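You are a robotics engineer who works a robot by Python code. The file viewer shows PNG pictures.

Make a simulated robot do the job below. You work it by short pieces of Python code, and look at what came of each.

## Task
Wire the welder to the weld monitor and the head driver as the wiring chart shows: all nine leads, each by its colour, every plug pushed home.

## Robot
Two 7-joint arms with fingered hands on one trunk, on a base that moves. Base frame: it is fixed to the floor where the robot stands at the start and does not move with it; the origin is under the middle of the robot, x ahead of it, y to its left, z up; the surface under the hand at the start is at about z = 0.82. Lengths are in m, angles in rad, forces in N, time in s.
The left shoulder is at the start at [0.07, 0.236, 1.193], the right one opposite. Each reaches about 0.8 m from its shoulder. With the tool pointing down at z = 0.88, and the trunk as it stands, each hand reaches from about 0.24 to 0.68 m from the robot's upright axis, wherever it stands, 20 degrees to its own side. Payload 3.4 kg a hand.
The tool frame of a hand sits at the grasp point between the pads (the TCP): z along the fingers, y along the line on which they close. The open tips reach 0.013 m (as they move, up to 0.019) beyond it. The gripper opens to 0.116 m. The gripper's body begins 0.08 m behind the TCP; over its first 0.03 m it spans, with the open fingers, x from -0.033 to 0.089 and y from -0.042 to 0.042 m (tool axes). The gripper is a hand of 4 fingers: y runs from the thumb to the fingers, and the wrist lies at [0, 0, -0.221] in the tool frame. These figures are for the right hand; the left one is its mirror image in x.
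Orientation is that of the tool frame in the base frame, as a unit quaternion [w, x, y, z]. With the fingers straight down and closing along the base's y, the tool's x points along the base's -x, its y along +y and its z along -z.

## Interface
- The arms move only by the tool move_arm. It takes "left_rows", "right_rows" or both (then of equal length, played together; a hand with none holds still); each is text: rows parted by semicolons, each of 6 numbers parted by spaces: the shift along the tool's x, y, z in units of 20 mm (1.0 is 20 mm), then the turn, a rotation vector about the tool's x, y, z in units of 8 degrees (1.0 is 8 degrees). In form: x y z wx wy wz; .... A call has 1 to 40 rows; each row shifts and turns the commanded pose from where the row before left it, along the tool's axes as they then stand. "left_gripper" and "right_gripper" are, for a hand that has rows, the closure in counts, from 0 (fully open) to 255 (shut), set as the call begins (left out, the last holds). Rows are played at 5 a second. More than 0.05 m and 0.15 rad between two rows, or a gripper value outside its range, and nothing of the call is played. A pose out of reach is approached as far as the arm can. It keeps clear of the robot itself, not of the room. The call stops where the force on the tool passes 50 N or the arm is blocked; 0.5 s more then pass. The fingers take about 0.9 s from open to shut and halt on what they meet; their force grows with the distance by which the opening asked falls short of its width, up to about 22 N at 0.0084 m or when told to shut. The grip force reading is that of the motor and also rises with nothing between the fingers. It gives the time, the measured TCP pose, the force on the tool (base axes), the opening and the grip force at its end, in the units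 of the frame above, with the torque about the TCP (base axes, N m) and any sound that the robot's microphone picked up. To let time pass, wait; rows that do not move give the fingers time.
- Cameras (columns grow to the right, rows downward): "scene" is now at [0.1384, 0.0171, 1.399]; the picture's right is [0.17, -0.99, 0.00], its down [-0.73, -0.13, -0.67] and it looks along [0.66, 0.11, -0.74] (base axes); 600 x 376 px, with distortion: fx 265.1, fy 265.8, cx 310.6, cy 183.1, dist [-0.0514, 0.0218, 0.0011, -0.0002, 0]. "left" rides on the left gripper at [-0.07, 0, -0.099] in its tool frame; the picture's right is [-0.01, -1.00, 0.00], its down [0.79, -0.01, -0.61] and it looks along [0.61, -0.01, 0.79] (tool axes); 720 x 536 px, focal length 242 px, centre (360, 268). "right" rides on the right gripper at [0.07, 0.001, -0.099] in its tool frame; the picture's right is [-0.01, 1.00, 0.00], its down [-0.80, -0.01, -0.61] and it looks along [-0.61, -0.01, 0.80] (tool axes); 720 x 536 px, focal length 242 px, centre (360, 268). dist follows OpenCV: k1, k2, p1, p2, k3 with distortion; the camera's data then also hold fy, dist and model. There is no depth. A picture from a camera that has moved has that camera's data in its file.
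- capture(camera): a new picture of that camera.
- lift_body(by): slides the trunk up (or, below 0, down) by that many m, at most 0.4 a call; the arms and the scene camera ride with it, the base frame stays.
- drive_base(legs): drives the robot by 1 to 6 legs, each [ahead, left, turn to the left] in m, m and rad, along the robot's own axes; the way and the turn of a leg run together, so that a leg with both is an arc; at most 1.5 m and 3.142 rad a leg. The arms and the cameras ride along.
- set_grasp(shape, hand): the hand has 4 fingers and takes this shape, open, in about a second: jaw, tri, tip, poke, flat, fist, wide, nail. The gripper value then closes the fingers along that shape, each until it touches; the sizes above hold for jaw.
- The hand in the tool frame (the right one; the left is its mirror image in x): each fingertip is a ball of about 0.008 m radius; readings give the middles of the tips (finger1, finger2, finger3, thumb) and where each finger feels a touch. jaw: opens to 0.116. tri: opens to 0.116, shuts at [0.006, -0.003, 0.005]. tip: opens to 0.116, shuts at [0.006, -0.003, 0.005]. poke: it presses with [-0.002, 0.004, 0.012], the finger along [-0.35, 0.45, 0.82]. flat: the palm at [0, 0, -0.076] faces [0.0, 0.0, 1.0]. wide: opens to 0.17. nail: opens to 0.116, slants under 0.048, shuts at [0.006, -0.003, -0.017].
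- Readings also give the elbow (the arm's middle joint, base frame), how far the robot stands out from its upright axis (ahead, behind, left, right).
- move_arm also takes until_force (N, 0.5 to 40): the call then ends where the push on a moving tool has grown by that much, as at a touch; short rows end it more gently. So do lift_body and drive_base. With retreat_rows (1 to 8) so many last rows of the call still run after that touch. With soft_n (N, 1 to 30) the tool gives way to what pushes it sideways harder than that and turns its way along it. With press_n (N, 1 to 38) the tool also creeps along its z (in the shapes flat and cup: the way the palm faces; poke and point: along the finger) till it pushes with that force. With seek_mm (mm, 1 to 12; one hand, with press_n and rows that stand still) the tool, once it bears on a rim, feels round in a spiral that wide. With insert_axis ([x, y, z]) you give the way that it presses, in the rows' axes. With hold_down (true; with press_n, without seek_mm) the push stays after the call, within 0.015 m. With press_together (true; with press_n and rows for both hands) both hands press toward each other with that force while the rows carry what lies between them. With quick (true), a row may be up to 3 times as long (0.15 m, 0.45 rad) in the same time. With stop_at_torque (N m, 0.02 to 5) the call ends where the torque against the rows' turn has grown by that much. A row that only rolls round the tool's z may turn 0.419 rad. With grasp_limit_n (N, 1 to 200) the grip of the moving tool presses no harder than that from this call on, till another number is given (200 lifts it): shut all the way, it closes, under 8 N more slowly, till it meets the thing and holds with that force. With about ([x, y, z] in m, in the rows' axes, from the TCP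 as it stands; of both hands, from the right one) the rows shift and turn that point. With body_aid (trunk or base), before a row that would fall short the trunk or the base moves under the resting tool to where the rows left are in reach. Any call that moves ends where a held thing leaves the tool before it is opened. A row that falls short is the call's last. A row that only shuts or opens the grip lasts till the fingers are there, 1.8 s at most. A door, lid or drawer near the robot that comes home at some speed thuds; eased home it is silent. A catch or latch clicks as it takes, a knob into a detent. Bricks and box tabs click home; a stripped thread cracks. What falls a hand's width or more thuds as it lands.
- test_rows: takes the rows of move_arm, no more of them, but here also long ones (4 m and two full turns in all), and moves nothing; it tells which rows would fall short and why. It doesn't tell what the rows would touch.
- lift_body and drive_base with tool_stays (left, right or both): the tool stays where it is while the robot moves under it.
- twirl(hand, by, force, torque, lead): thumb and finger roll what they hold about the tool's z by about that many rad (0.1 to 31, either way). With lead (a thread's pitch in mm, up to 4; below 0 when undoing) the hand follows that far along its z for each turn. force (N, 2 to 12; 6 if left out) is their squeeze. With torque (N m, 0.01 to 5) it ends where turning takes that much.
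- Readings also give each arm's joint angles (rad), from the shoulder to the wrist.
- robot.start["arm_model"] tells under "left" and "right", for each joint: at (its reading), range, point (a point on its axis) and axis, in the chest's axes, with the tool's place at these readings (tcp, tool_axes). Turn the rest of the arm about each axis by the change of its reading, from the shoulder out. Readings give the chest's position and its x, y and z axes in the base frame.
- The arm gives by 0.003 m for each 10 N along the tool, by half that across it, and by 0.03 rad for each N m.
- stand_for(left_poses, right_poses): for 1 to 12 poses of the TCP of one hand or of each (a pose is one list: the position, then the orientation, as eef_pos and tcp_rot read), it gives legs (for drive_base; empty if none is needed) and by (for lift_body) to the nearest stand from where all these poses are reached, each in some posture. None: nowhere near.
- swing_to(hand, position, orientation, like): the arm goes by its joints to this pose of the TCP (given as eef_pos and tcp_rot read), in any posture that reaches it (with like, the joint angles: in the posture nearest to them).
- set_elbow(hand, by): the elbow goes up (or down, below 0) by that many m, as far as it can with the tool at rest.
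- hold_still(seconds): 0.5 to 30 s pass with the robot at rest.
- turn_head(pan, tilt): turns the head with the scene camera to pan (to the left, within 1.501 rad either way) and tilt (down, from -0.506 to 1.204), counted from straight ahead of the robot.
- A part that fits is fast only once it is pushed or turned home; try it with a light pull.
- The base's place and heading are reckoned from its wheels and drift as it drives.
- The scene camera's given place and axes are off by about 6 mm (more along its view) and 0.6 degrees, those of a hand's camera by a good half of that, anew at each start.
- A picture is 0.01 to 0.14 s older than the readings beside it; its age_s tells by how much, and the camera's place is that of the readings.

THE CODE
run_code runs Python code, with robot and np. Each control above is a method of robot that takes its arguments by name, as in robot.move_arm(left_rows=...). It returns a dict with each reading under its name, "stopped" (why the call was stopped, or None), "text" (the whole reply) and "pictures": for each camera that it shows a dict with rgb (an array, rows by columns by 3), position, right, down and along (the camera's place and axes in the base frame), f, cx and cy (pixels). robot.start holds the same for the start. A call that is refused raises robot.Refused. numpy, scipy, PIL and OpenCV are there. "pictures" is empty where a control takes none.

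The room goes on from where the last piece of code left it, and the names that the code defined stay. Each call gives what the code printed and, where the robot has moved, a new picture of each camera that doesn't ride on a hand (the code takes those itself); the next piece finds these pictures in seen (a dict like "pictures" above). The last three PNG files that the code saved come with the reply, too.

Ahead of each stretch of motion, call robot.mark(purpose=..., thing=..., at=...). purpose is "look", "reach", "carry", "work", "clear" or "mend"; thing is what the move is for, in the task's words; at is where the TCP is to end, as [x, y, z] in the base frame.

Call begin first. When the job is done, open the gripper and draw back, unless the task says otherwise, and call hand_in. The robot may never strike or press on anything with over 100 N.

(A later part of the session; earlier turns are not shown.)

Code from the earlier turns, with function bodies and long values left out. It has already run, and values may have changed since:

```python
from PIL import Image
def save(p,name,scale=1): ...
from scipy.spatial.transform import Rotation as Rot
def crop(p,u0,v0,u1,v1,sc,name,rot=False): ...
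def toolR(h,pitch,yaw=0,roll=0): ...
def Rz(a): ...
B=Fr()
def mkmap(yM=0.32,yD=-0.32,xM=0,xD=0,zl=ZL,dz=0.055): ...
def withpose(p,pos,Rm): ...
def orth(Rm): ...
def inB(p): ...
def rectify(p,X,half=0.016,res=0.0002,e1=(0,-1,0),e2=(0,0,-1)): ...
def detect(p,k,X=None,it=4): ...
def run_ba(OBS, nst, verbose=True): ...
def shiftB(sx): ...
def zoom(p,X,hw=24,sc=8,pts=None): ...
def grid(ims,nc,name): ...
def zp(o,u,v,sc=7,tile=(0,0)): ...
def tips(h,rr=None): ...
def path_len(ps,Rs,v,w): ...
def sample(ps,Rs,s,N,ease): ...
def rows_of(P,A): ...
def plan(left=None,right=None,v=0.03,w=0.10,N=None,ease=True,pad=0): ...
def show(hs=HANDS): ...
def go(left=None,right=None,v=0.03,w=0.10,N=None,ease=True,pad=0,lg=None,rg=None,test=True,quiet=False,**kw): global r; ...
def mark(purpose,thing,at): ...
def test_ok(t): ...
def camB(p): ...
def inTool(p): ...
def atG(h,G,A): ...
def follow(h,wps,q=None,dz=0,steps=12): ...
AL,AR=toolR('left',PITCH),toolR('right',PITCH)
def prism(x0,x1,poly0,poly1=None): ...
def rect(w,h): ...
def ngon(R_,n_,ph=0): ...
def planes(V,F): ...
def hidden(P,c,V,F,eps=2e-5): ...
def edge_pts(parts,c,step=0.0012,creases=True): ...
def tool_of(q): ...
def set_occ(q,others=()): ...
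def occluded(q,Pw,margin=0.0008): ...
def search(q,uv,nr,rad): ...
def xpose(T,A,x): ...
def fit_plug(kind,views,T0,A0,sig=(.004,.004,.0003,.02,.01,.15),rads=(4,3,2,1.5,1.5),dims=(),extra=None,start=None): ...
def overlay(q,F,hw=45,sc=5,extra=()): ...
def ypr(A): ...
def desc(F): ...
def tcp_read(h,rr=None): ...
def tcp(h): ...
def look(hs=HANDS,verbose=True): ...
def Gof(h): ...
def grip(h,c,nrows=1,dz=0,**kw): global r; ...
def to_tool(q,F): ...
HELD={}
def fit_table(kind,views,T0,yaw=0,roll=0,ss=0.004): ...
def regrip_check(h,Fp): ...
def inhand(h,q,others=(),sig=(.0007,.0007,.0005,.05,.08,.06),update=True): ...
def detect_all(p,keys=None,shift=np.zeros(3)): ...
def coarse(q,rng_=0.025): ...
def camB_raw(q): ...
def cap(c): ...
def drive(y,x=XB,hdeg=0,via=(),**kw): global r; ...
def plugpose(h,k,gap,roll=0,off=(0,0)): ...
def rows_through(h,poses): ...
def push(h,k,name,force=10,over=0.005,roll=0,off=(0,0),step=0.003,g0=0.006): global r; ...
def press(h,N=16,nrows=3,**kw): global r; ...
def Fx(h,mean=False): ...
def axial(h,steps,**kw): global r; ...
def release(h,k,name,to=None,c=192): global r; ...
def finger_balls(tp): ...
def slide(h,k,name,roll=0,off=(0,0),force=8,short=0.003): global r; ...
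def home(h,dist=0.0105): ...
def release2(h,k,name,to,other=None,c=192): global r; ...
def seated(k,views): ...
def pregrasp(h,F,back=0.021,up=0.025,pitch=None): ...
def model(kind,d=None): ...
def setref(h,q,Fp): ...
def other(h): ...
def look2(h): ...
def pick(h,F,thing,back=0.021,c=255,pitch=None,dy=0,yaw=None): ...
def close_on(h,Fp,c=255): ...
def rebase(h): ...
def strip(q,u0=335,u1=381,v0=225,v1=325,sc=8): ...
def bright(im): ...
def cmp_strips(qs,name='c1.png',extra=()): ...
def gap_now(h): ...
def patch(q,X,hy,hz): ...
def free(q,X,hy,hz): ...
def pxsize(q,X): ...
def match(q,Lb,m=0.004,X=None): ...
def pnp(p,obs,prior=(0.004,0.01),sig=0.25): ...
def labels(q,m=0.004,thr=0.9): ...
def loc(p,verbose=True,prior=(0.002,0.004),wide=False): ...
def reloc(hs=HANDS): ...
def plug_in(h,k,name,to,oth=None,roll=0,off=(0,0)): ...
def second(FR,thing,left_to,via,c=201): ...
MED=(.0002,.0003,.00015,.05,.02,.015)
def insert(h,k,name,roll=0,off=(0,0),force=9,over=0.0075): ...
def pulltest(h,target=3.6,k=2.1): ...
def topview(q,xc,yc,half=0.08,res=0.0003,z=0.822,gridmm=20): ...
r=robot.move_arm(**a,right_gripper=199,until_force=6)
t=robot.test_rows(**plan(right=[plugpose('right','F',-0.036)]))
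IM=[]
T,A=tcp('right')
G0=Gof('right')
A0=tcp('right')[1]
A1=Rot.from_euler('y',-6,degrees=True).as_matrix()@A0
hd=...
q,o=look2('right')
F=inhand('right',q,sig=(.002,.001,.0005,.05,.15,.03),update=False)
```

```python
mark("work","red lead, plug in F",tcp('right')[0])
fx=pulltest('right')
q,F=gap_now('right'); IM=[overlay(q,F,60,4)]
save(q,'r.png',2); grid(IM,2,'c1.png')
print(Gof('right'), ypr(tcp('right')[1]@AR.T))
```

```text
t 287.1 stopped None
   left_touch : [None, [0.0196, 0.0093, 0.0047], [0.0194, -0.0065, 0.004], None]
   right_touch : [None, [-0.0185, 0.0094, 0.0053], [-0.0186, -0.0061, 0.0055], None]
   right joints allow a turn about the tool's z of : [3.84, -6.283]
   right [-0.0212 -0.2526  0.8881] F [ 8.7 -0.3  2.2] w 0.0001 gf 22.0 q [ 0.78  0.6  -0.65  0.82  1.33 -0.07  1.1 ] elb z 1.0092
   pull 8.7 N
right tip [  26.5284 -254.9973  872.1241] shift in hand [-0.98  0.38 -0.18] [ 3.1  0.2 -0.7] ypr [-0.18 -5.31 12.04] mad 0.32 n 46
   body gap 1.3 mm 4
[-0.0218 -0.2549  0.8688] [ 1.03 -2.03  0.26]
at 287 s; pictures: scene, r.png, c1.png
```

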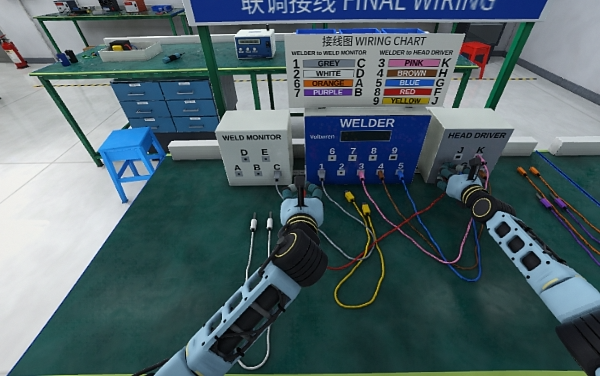

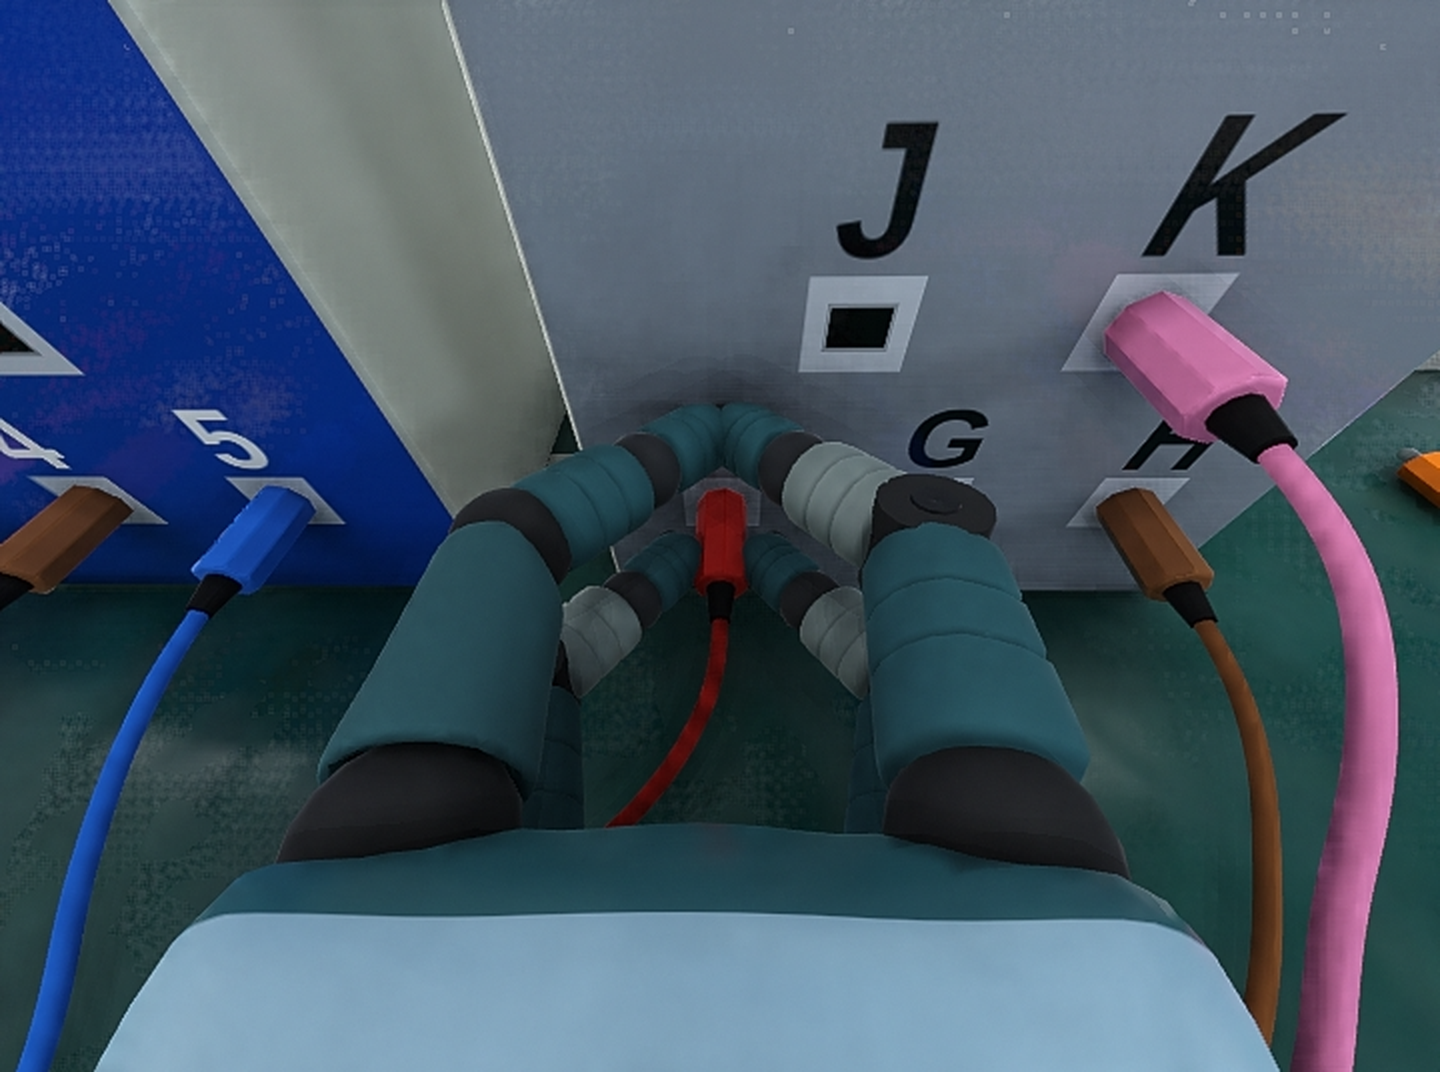

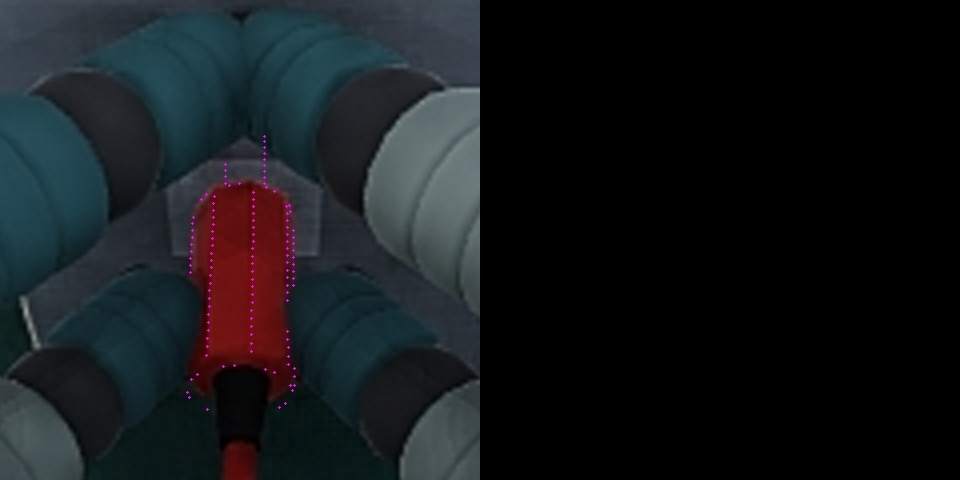

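```python
Fs=seated('F',[q]); IM=[overlay(q,Fs,40,6)]
a,b_=look()
save(a,'l.png',2)
sc=cap('scene'); 
grid(IM,2,'c1.png')
Image.fromarray(np.hstack([topview(a,-0.13,0.03,0.13,0.0004),topview(b_,-0.13,0.03,0.13,0.0004)])).save('c2.png')
```

```text
seated F gap 0.6 mm T [-0.0006 -0.2547  0.8686] ypr [ -0.56   0.05 -14.73] mad 0.13 n 38 sd [0.46 0.12 0.37 2.31 1.05 0.66]
left loc 28 d [-0.5 -1.2 -0.5] mm [-0.04 -0.04 -0.23] deg res 0.034
right loc 4 d [-0.6 -0.5 -0.5] mm [-0.02  0.01 -0.06] deg res 0.046
at 287 s; pictures: l.png, c1.png, c2.png
```

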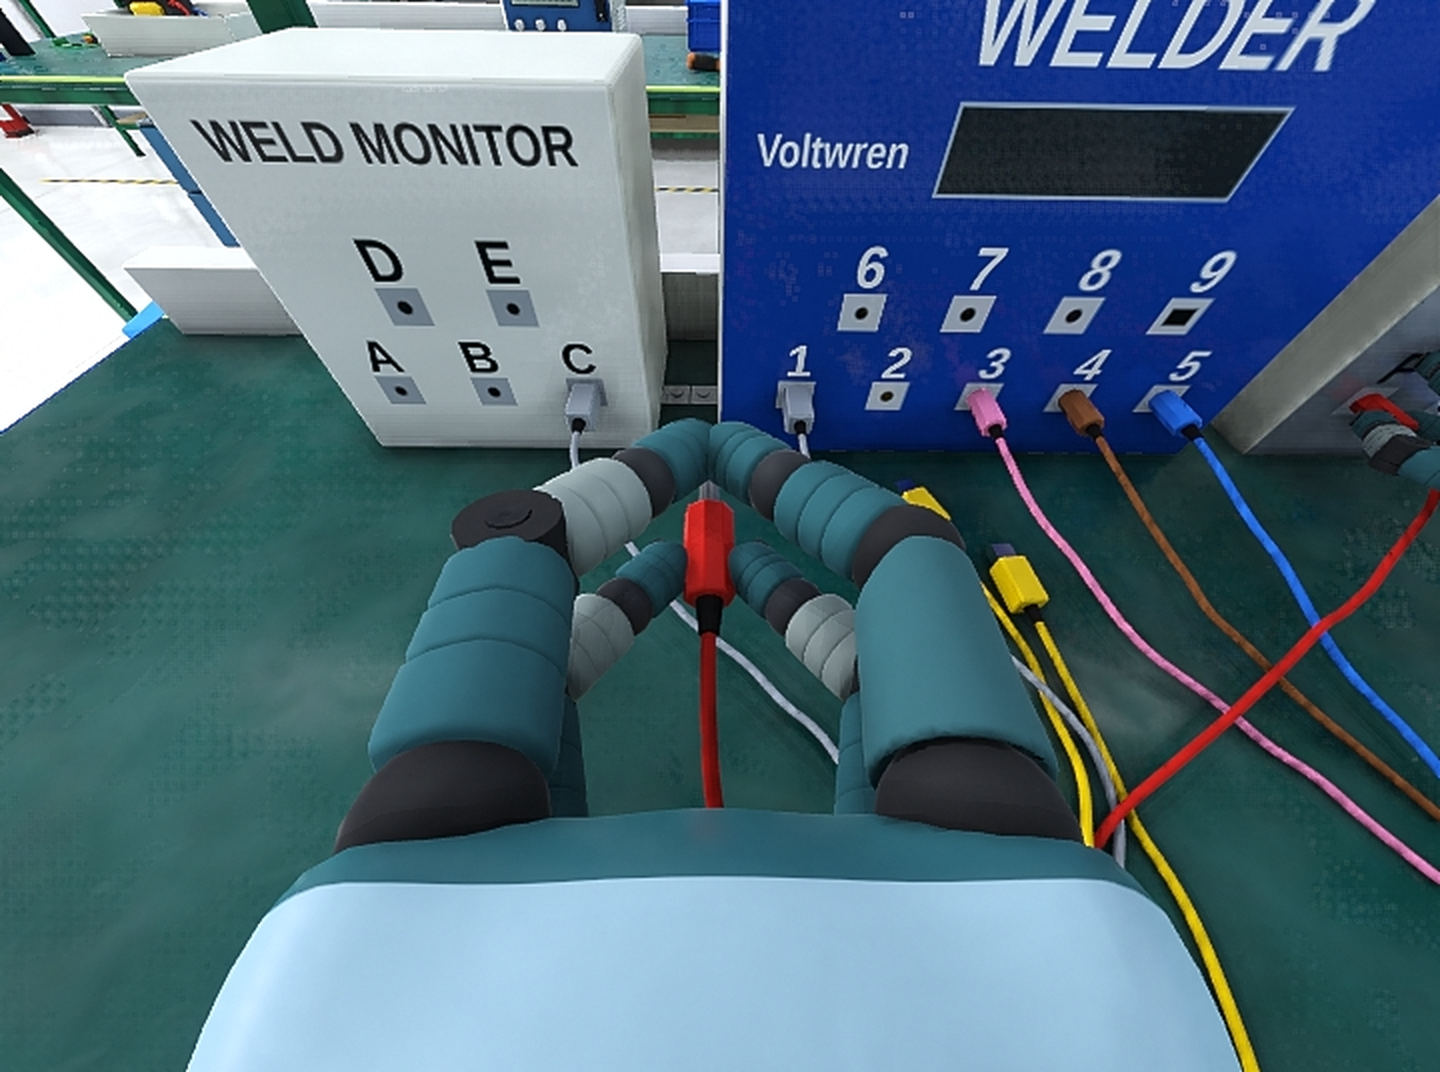

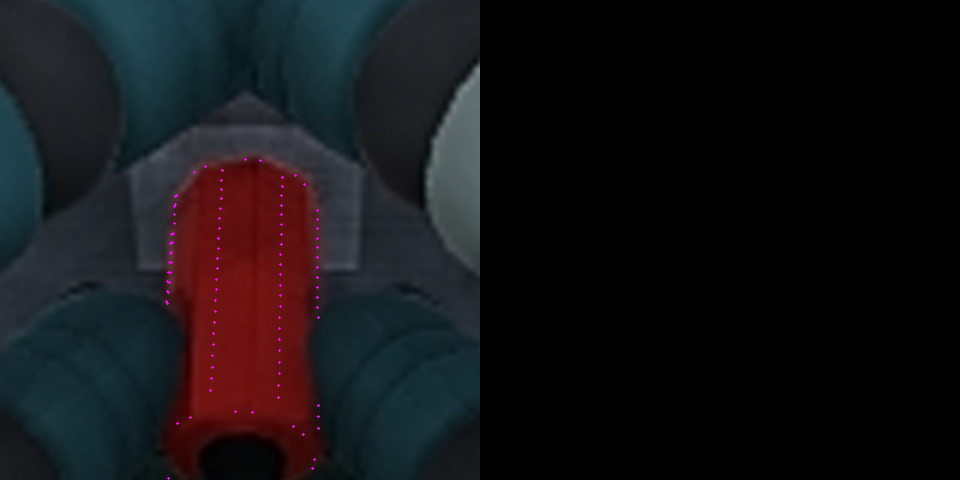

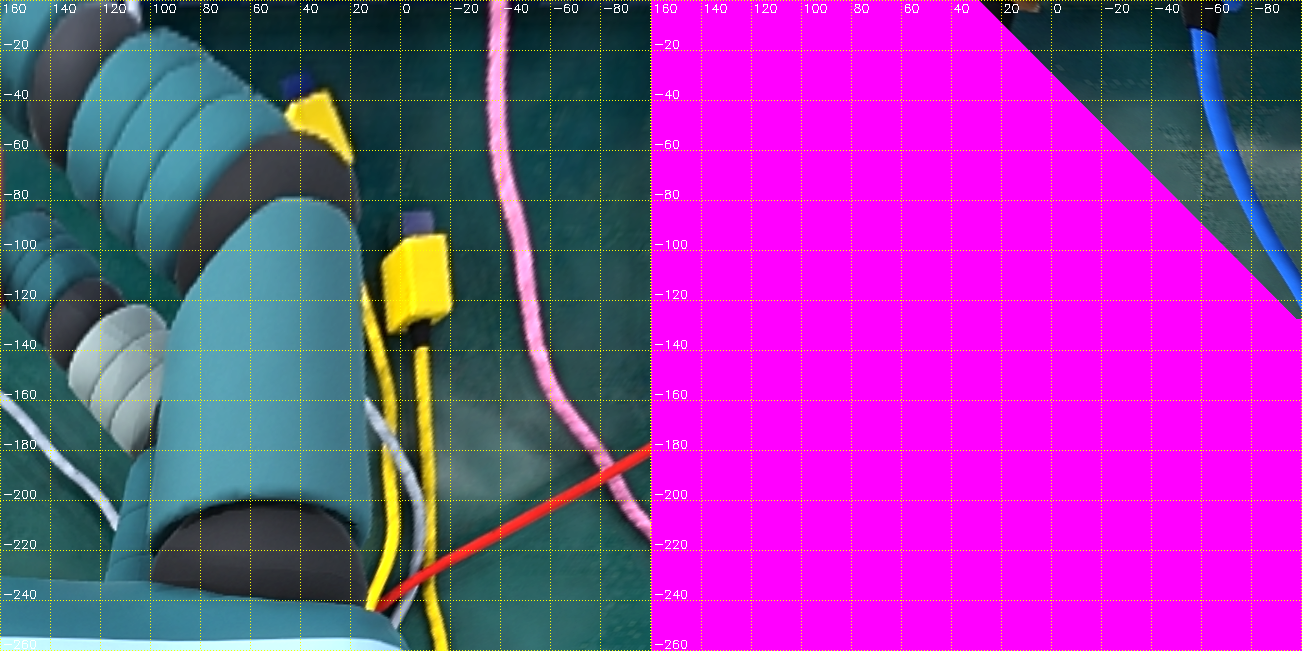

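```python
to=[atG('right',(-0.07,-0.25,0.90),AR),atG('right',(-0.15,-0.13,0.92),AR),atG('right',(-0.17,-0.02,0.90),toolR('right',75,8))]
follow('right',to)
release2('right','F','red lead, plug in F',to)
a,b_=look()
save(b_,'r.png',2)
Image.fromarray(np.hstack([topview(a,-0.13,0.03,0.13,0.0004),topview(b_,-0.13,0.03,0.13,0.0004)])).save('c2.png')
sc=cap('scene'); crop(sc,260,140,520,330,5,'c1.png')
```

```text
right [ 0.46  0.5  -0.11  1.28  0.6  -0.42  1.48] 0.0 elbow [-0.587 -0.224  0.954] wrist [-0.284 -0.25   0.977]
right [ 0.15  0.19 -0.01  1.85  0.09 -0.7   1.68] 0.0 elbow [-0.651 -0.146  0.896] wrist [-0.364 -0.13   0.997]
right [ 0.09  0.06 -0.17  1.88 -0.02 -0.66  1.67] 0.0 elbow [-0.668 -0.107  0.887] wrist [-0.382 -0.05   0.977]
t 293.6 stopped None
   left_touch : [None, [0.0191, 0.009, 0.0046], [0.0193, -0.0057, 0.004], None]
   right joints allow a turn about the tool's z of : [0.524, -6.283]
   left [-0.1892  0.171   0.9652] F [0.7 0.9 1. ] w 0.0 gf 21.4 q [ 0.42  0.08 -0.78  1.8  -0.61 -1.12  2.47] elb z 0.9154
   right [-0.1726 -0.0203  0.9198] F [-0.2  0.1 -0.5] w 0.0292 gf 0.0 q [ 0.08  0.08 -0.18  1.9  -0.02 -0.67  1.68] elb z 0.8894
left loc 28 d [ 0.9 -0.7  0.2] mm [ 0.02 -0.03 -0.07] deg res 0.035
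right loc 23 d [0.6 0.1 0. ] mm [ 0.   -0.05 -0.05] deg res 0.041
at 294 s; pictures: scene, r.png, c2.png, c1.png
```

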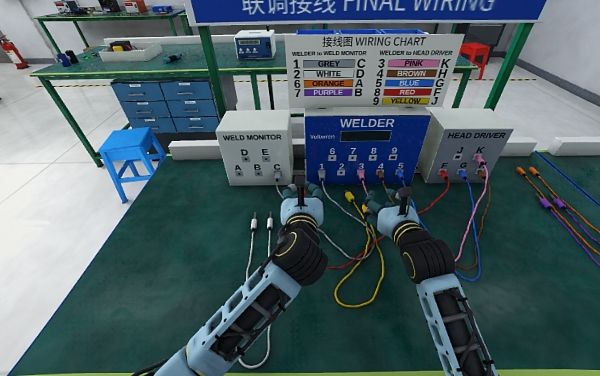

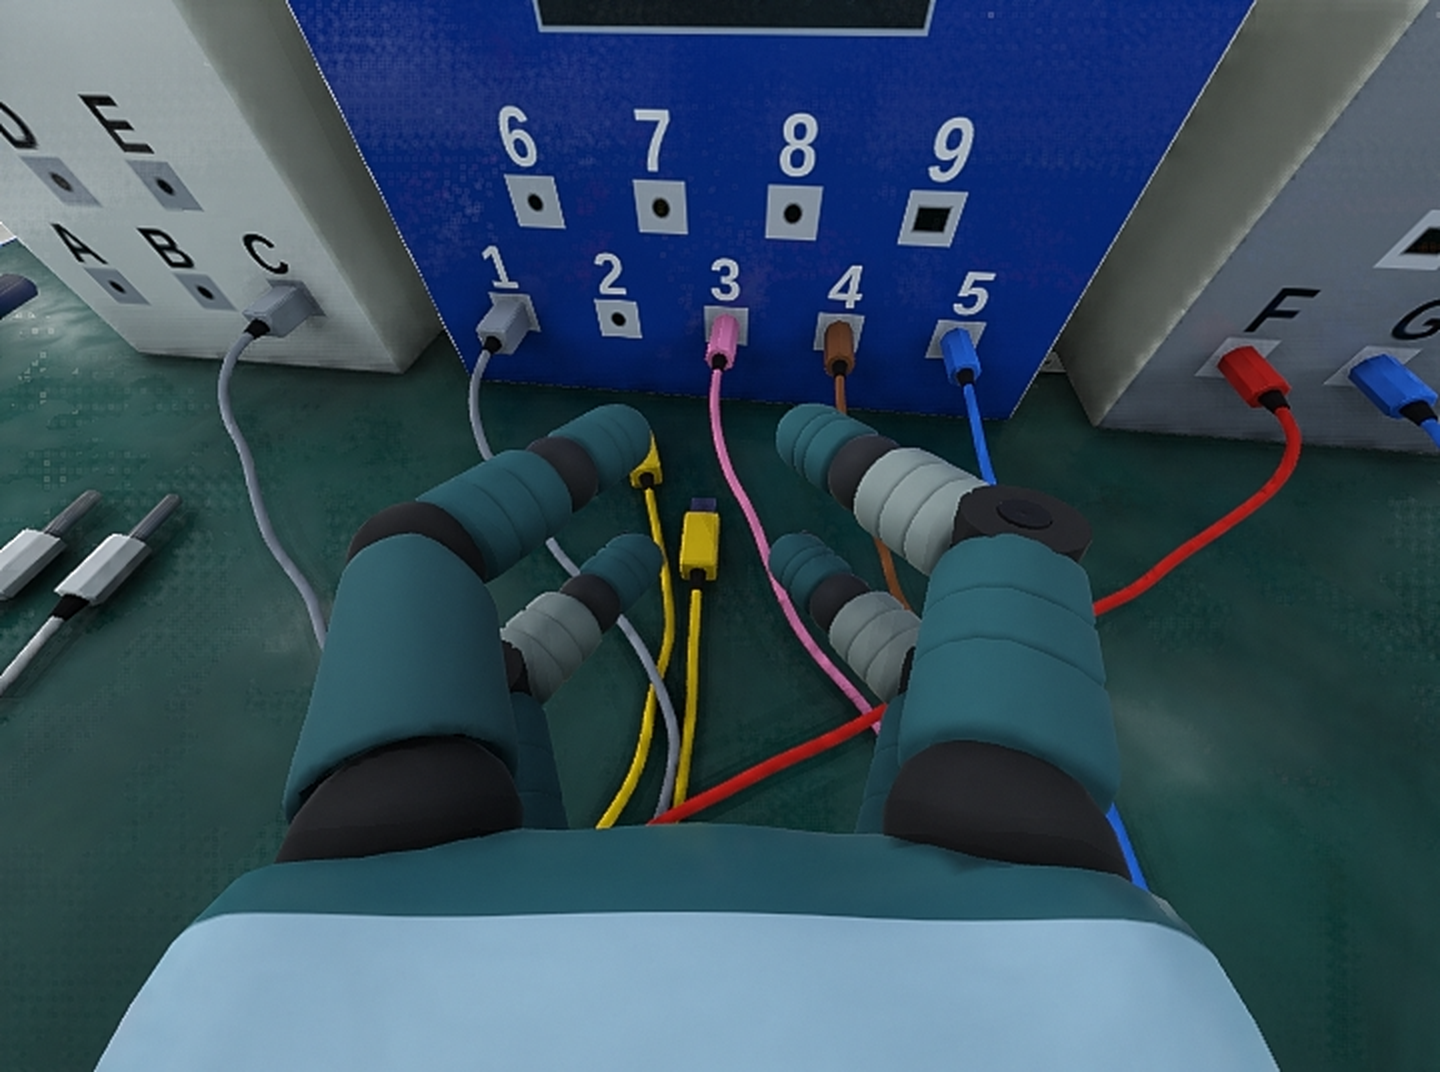

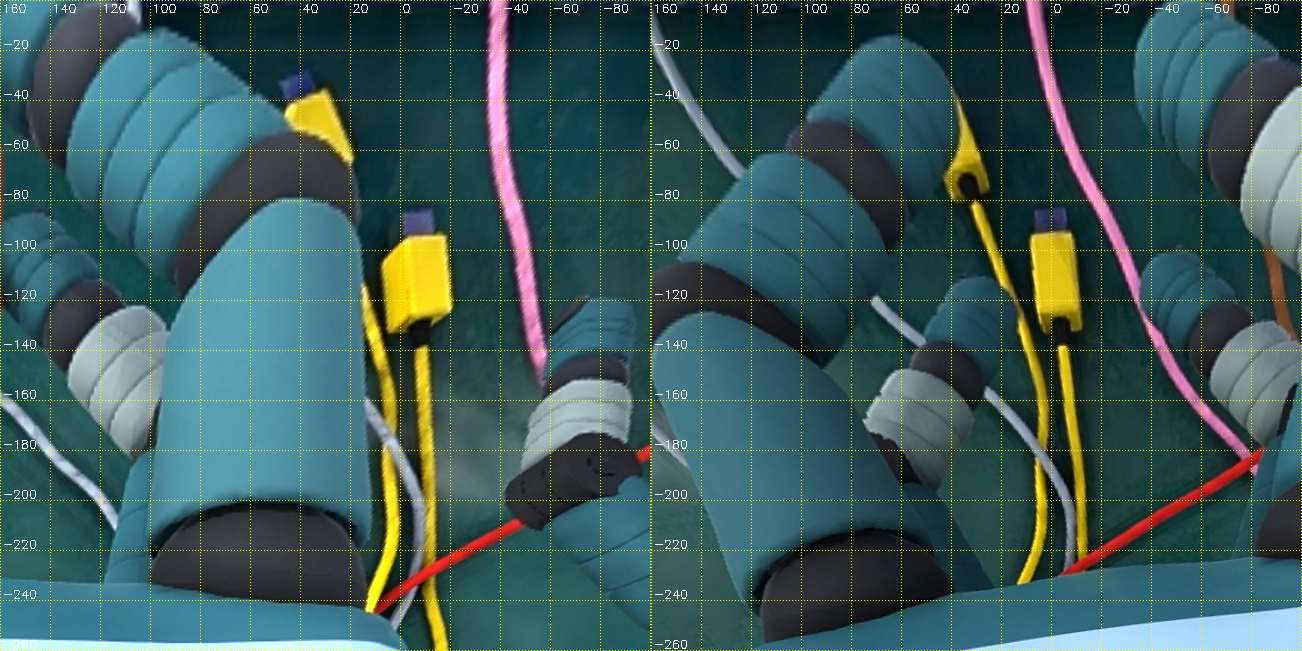

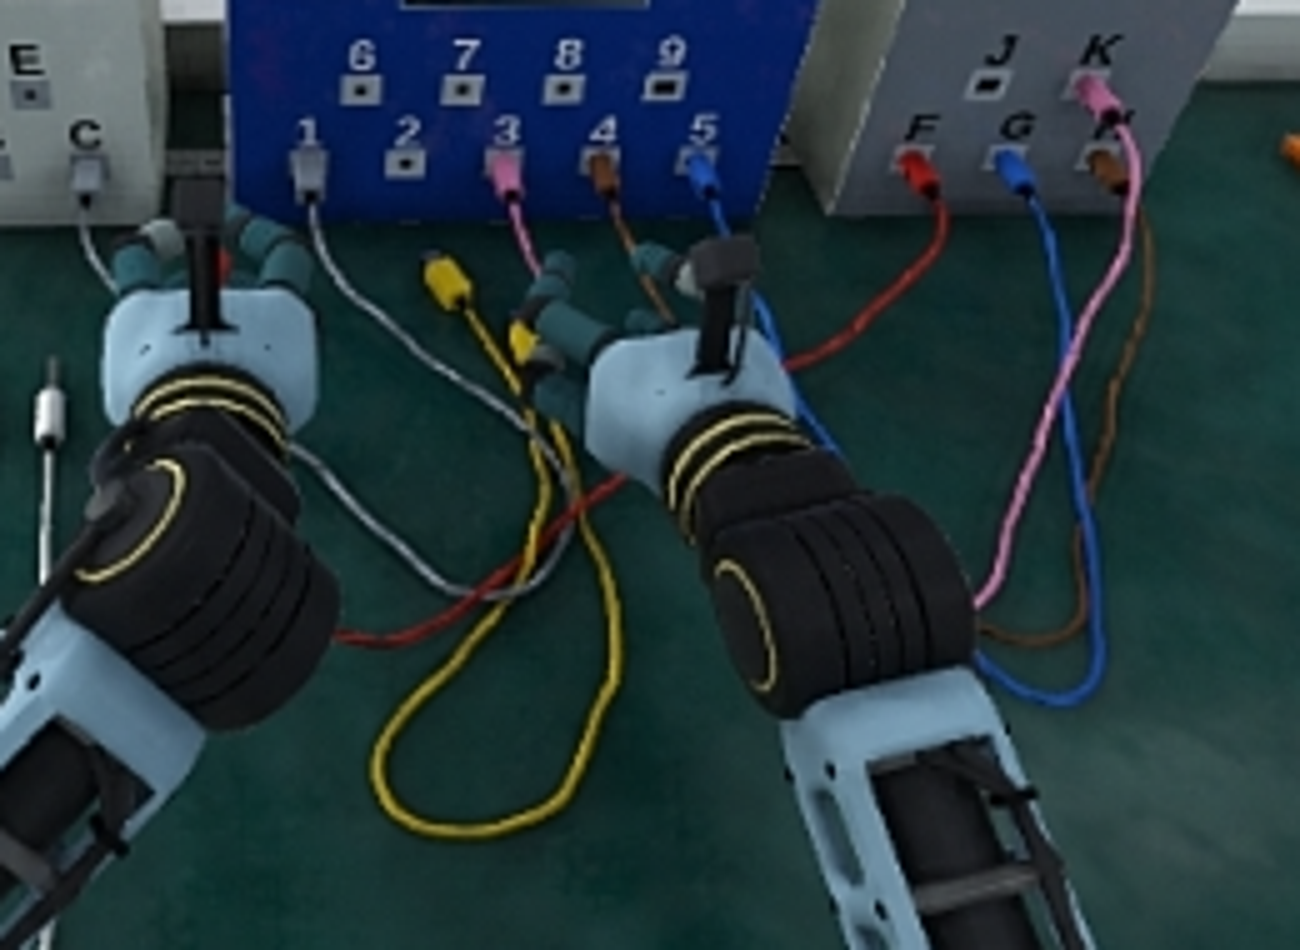

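```python
Fs=seated('F',[b_])
YR=fit_table('rj',[a,b_],(-0.10,-0.001),3); print(desc(YR))
YL=fit_table('rj',[a,b_],(-0.046,0.043),22); print(desc(YL))
IM=[overlay(a,YR,40,5),overlay(b_,YR,40,5),overlay(a,YL,40,5),overlay(b_,YL,40,5)]
grid(IM,2,'c1.png')
pg=pregrasp('right',YL,0.022,0.03,74)
follow('right',[pg,atG('right',YL['T']-YL['A'][:,0]*0.022,pg[1])])
```

```text
seated F gap -0.1 mm T [ 0.0001 -0.2551  0.8685] ypr [ 0.38 -0.07  9.66] mad 0.18 n 89 sd [0.53 0.33 0.23 1.05 0.59 0.94]
T [-0.102  -0.0016  0.8265] ypr [ 5.28 -0.05  0.48] mad 0.15 n 271 sd [0.14 0.09 0.12 0.61 0.21 0.28]
T [-0.0492  0.0431  0.8266] ypr [21.55 -0.05  0.21] mad 0.11 n 83 sd [0.27 0.31 0.18 0.96 0.22 0.69]
right [ 0.54  0.21 -0.46  1.23  0.47 -0.36  1.5 ] 0.0 elbow [-0.562 -0.139  0.938] wrist [-0.272 -0.045  0.937]
right [ 0.57  0.21 -0.52  1.1   0.53 -0.25  1.46] 0.0 elbow [-0.556 -0.136  0.943] wrist [-0.267 -0.043  0.907]
at 294 s; pictures: c1.png
```

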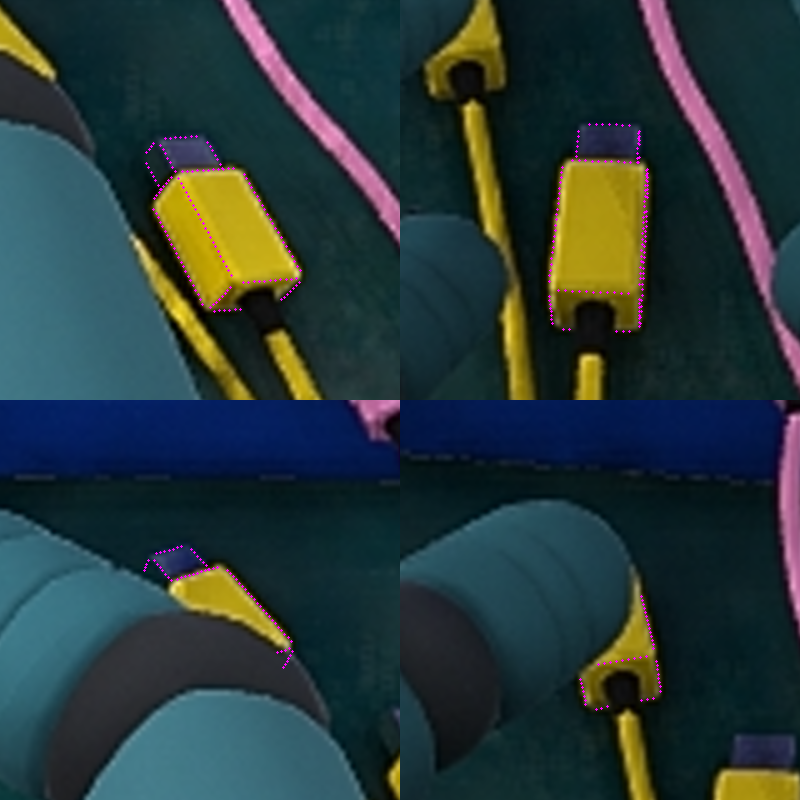

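```python
mark("reach","yellow lead, first plug",pg[0])
go(right=[atG('right',(-0.105,0.022,0.885),pg[1]),pg],v=0.02,rg=201)
a,b_=look()
YL=fit_table('rj',[b_],YL['T'],ypr(YL['A'])[0]); print(desc(YL))
save(b_,'r.png',2); grid([overlay(b_,YL,50,5)],1,'c1.png')
```

```text
t 295.6 stopped None
   left_touch : [None, [0.0188, 0.0091, 0.0053], [0.0192, -0.0062, 0.0043], None]
   right joints allow a turn about the tool's z of : [1.571, -6.283]
   right [-0.0737  0.0337  0.8774] F [-0.8  0.3  0.5] w 0.0253 gf 0.1 q [ 0.52  0.21 -0.44  1.26  0.47 -0.37  1.48] elb z 0.9364
left loc 28 d [ 1.  -0.7  0.2] mm [ 0.02 -0.02 -0.07] deg res 0.036
right loc 13 d [ 2.1 -0.6 -1.4] mm [ 0.06 -0.04 -0.08] deg res 0.075
T [-0.049   0.043   0.8266] ypr [21.21 -0.02 -0.12] mad 0.14 n 104 sd [0.17 0.12 0.19 0.83 0.22 0.27]
at 296 s; pictures: scene, r.png, c1.png
```

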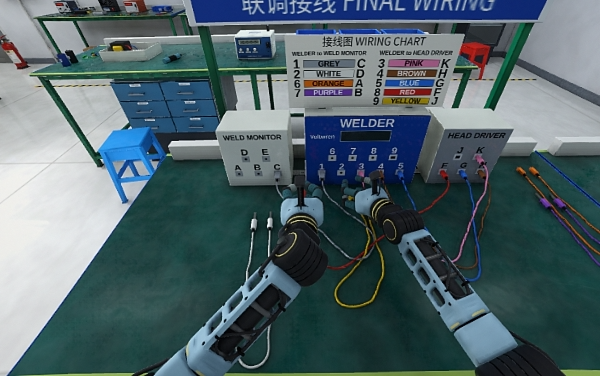

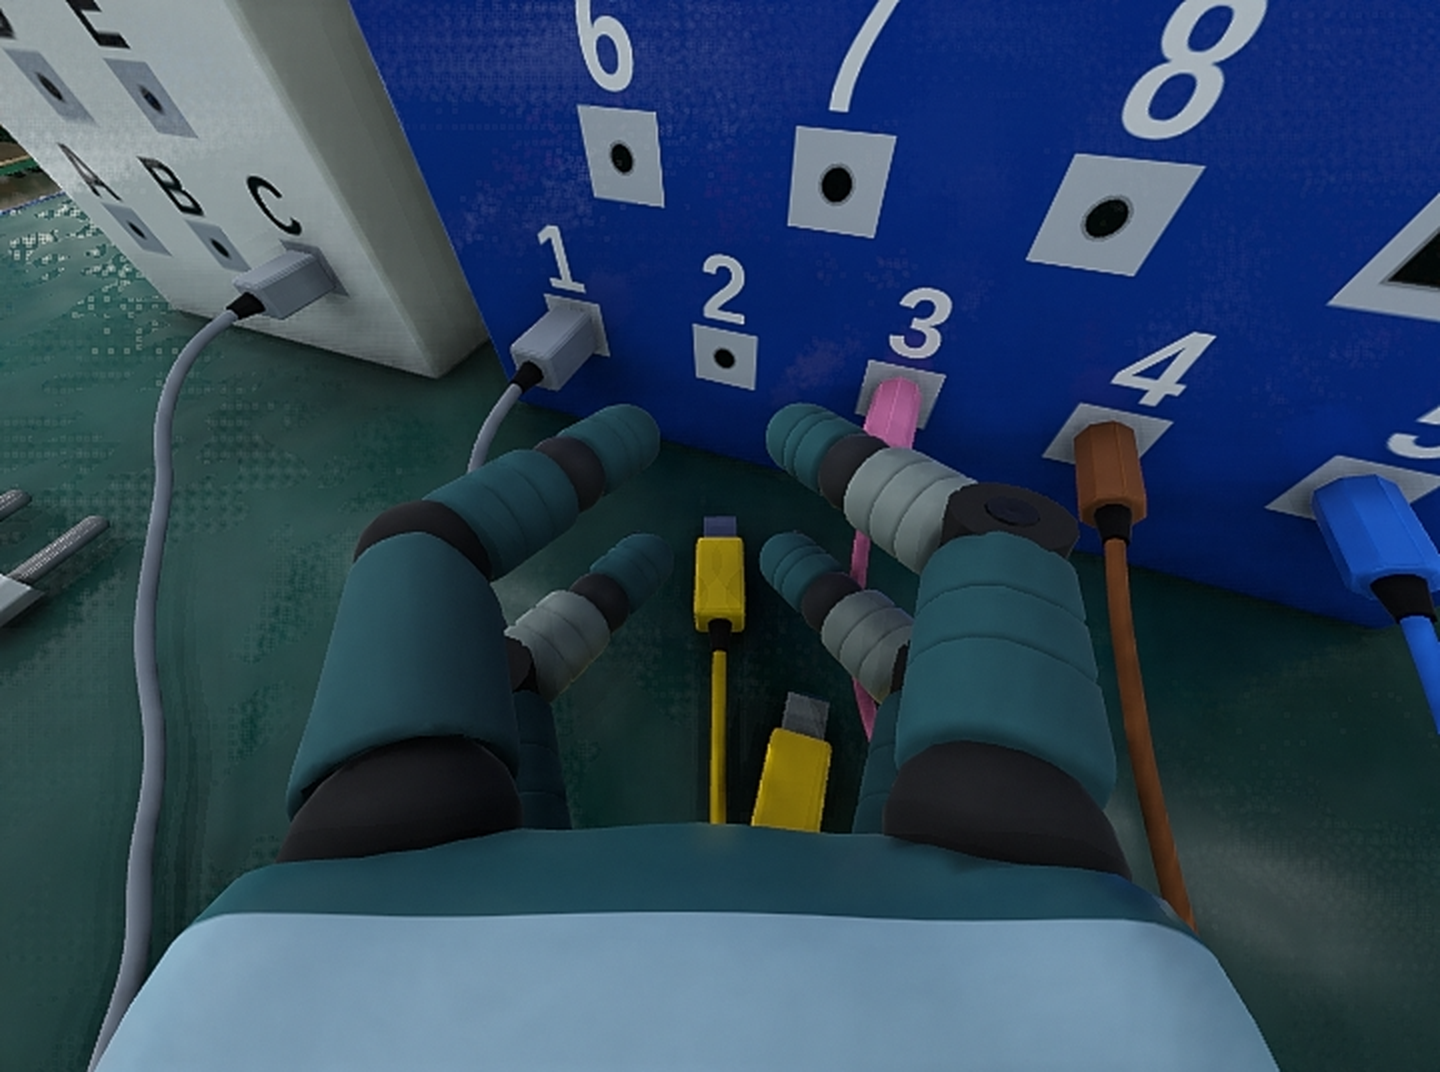

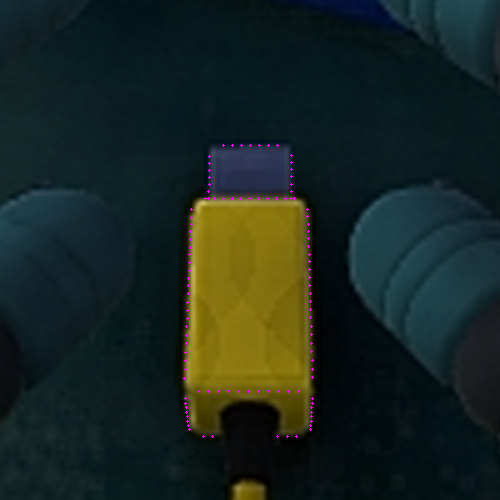

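```python
q,o,Fq=pick('right',YL,'yellow lead, first plug',back=0.022,pitch=74.5)
save(q,'r.png',2); grid([overlay(q,Fq,50,5)],1,'c1.png')
```

```text
t 297.6 stopped None
   left_touch : [None, [0.0186, 0.0085, 0.0055], [0.0187, -0.0058, 0.004], None]
   right_touch : [None, [-0.0258, 0.0204, 0.0059], [-0.0257, -0.0196, 0.0055], None]
   right joints allow a turn about the tool's z of : [1.745, -6.283]
   right [-0.069   0.036   0.8456] F [-0.5  0.4  1.8] w 0.0254 gf 0.1 q [ 0.55  0.2  -0.49  1.13  0.52 -0.26  1.44] elb z 0.9409
grip point in plug frame [-21.8792   0.8651   0.1119] 7 T [-0.0485  0.0431  0.8266] ypr [21.76 -0.   -0.16] mad 0.20 n 105 sd [0.18 0.1  0.18 0.8  0.21 0.23]
t 299.8 stopped None
   left_mean force : [-0.08, 0.08, -0.19]
   left_touch : [None, [0.0191, 0.0085, 0.0049], [0.0192, -0.0055, 0.0045], None]
   right_mean force : [-0.11, 0.2, 2.66]
   right_touch : [None, [-0.0194, 0.0091, 0.0053], [-0.0187, -0.0072, 0.0045], None]
   right joints allow a turn about the tool's z of : [1.745, -6.283]
   right [-0.0688  0.0356  0.8455] F [ 1.  -0.7  2.7] w 0.0001 gf 21.5 q [ 0.55  0.2  -0.49  1.13  0.53 -0.26  1.44] elb z 0.9428
   tips [[0.0199, 0.005, 0.0065], [-0.019, 0.0139, 0.0051], [-0.0189, -0.0127, 0.0046], [0.0187, -0.0033, 0.0033]]
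ref T [-0.0485  0.0439  0.8265] ypr [21.45 -0.38  0.32] mad 0.19 n 80 sd [0.27 0.18 0.27 1.03 0.54 0.41]
in tool [-12.9929  -0.5305  26.4706]
at 300 s; pictures: scene, r.png, c1.png
```

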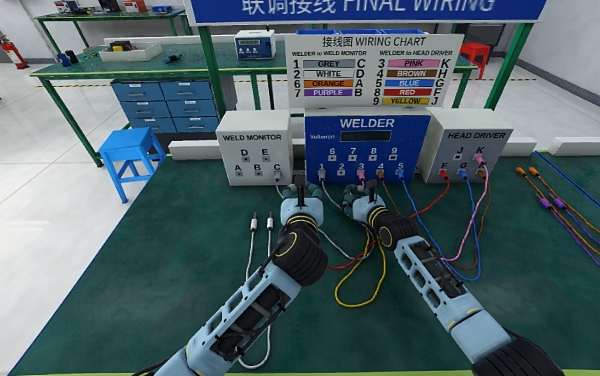

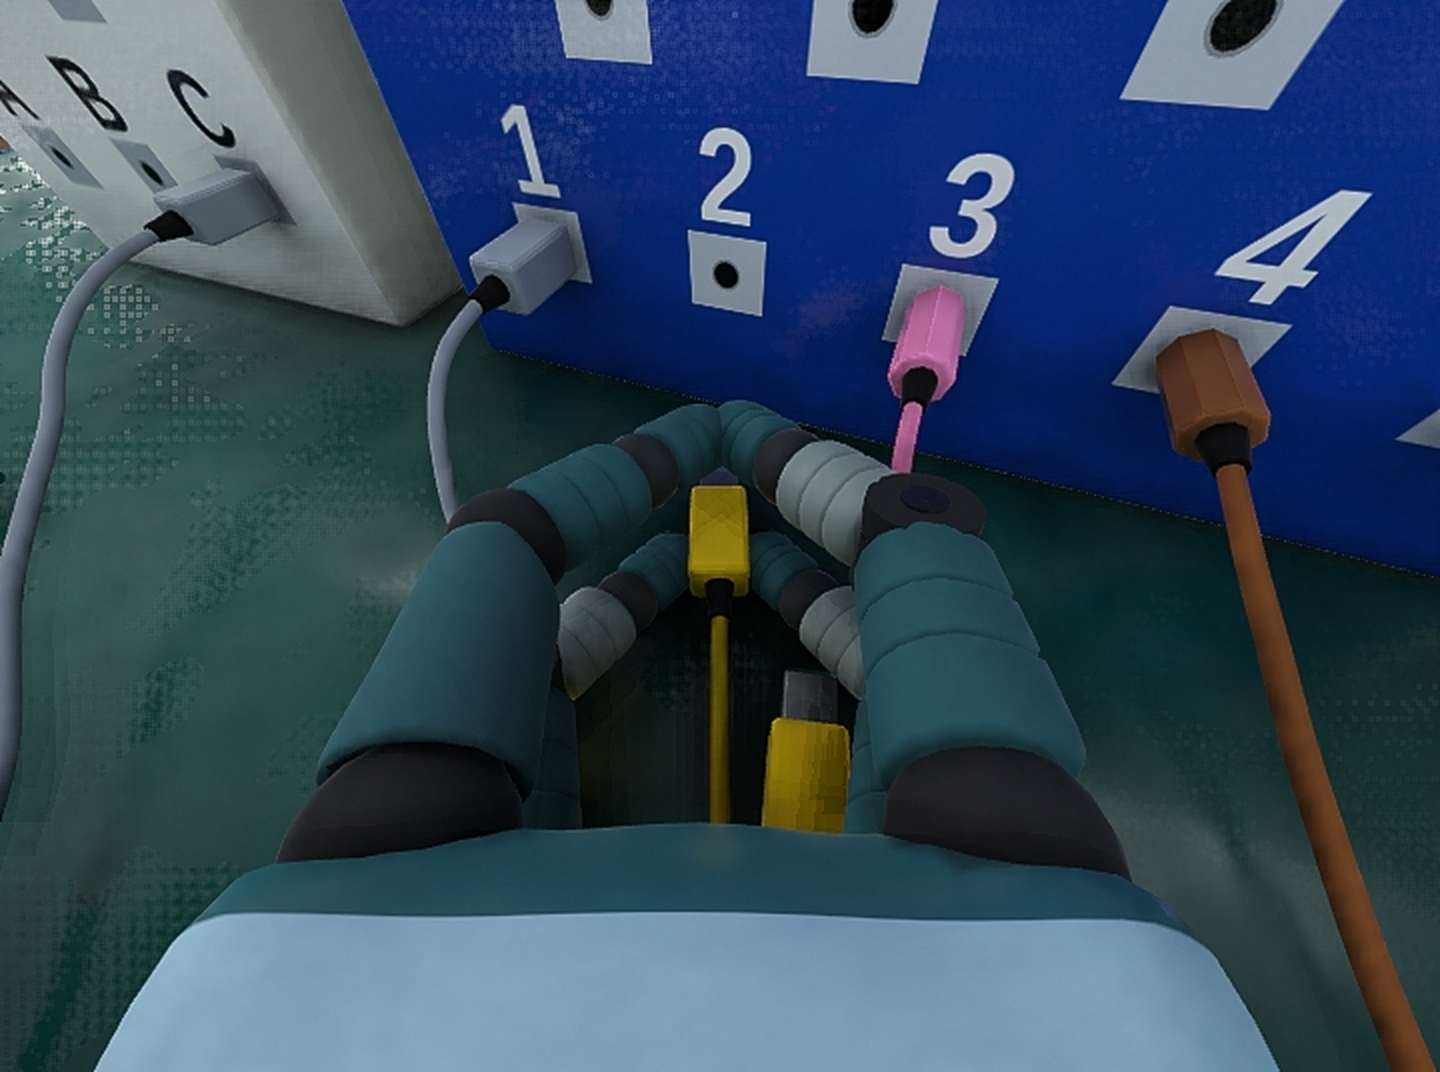

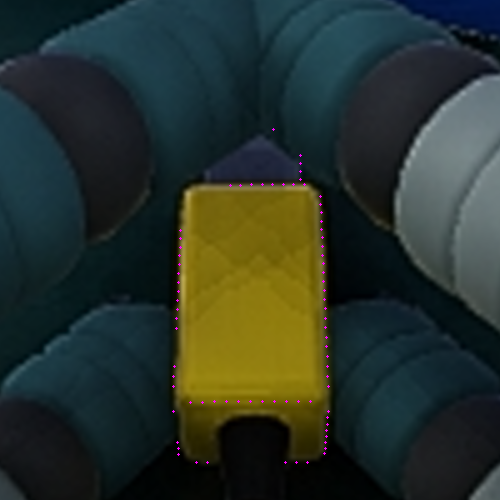

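```python
G0=Gof('right'); A0=tcp('right')[1]; pp=plugpose('right','9',0.012)
mark("carry","yellow lead to socket 9",pp[0])
go(right=[atG('right',G0+[-0.004,-0.001,0.04],A0),atG('right',(-0.085,0.005,0.92),toolR('right',75,14)),atG('right',(-0.07,-0.06,0.93),toolR('right',75,4)),pp],v=0.02)
a,b_=look()
F=inhand('right',b_,[a],sig=MED)
save(b_,'r.png',2); IM=[overlay(b_,F,50,5),overlay(a,F,50,5)]; grid(IM,2,'c1.png')
cmp_strips([HELD['right']['q0'],b_],'c2.png')
```

```text
t 302.9 stopped None
   left_touch : [None, [0.0192, 0.0094, 0.0047], [0.0183, -0.006, 0.0041], None]
   right_touch : [None, [-0.0192, 0.0091, 0.0047], [-0.0188, -0.0076, 0.0056], None]
   right joints allow a turn about the tool's z of : [1.047, -6.283]
   right [-0.0463 -0.0903  0.9445] F [ 0.   0.7 -0.5] w 0.0001 gf 21.8 q [ 0.53  0.07 -0.08  1.37 -0.03 -0.61  1.7 ] elb z 0.9356
left loc 26 d [ 1.  -0.8  0.3] mm [ 0.02 -0.03 -0.07] deg res 0.037
right loc 12 d [-0.5 -0.2 -1.6] mm [ 0.06 -0.02 -0.08] deg res 0.037
right tip [-13.4131 -90.207  925.2015] shift in hand [-0.02 -0.27  0.73] [-1.7 -1.6 -0.4] ypr [-0.47 -1.69 -1.76] mad 0.25 n 141
at 303 s; pictures: scene, r.png, c1.png, c2.png
```

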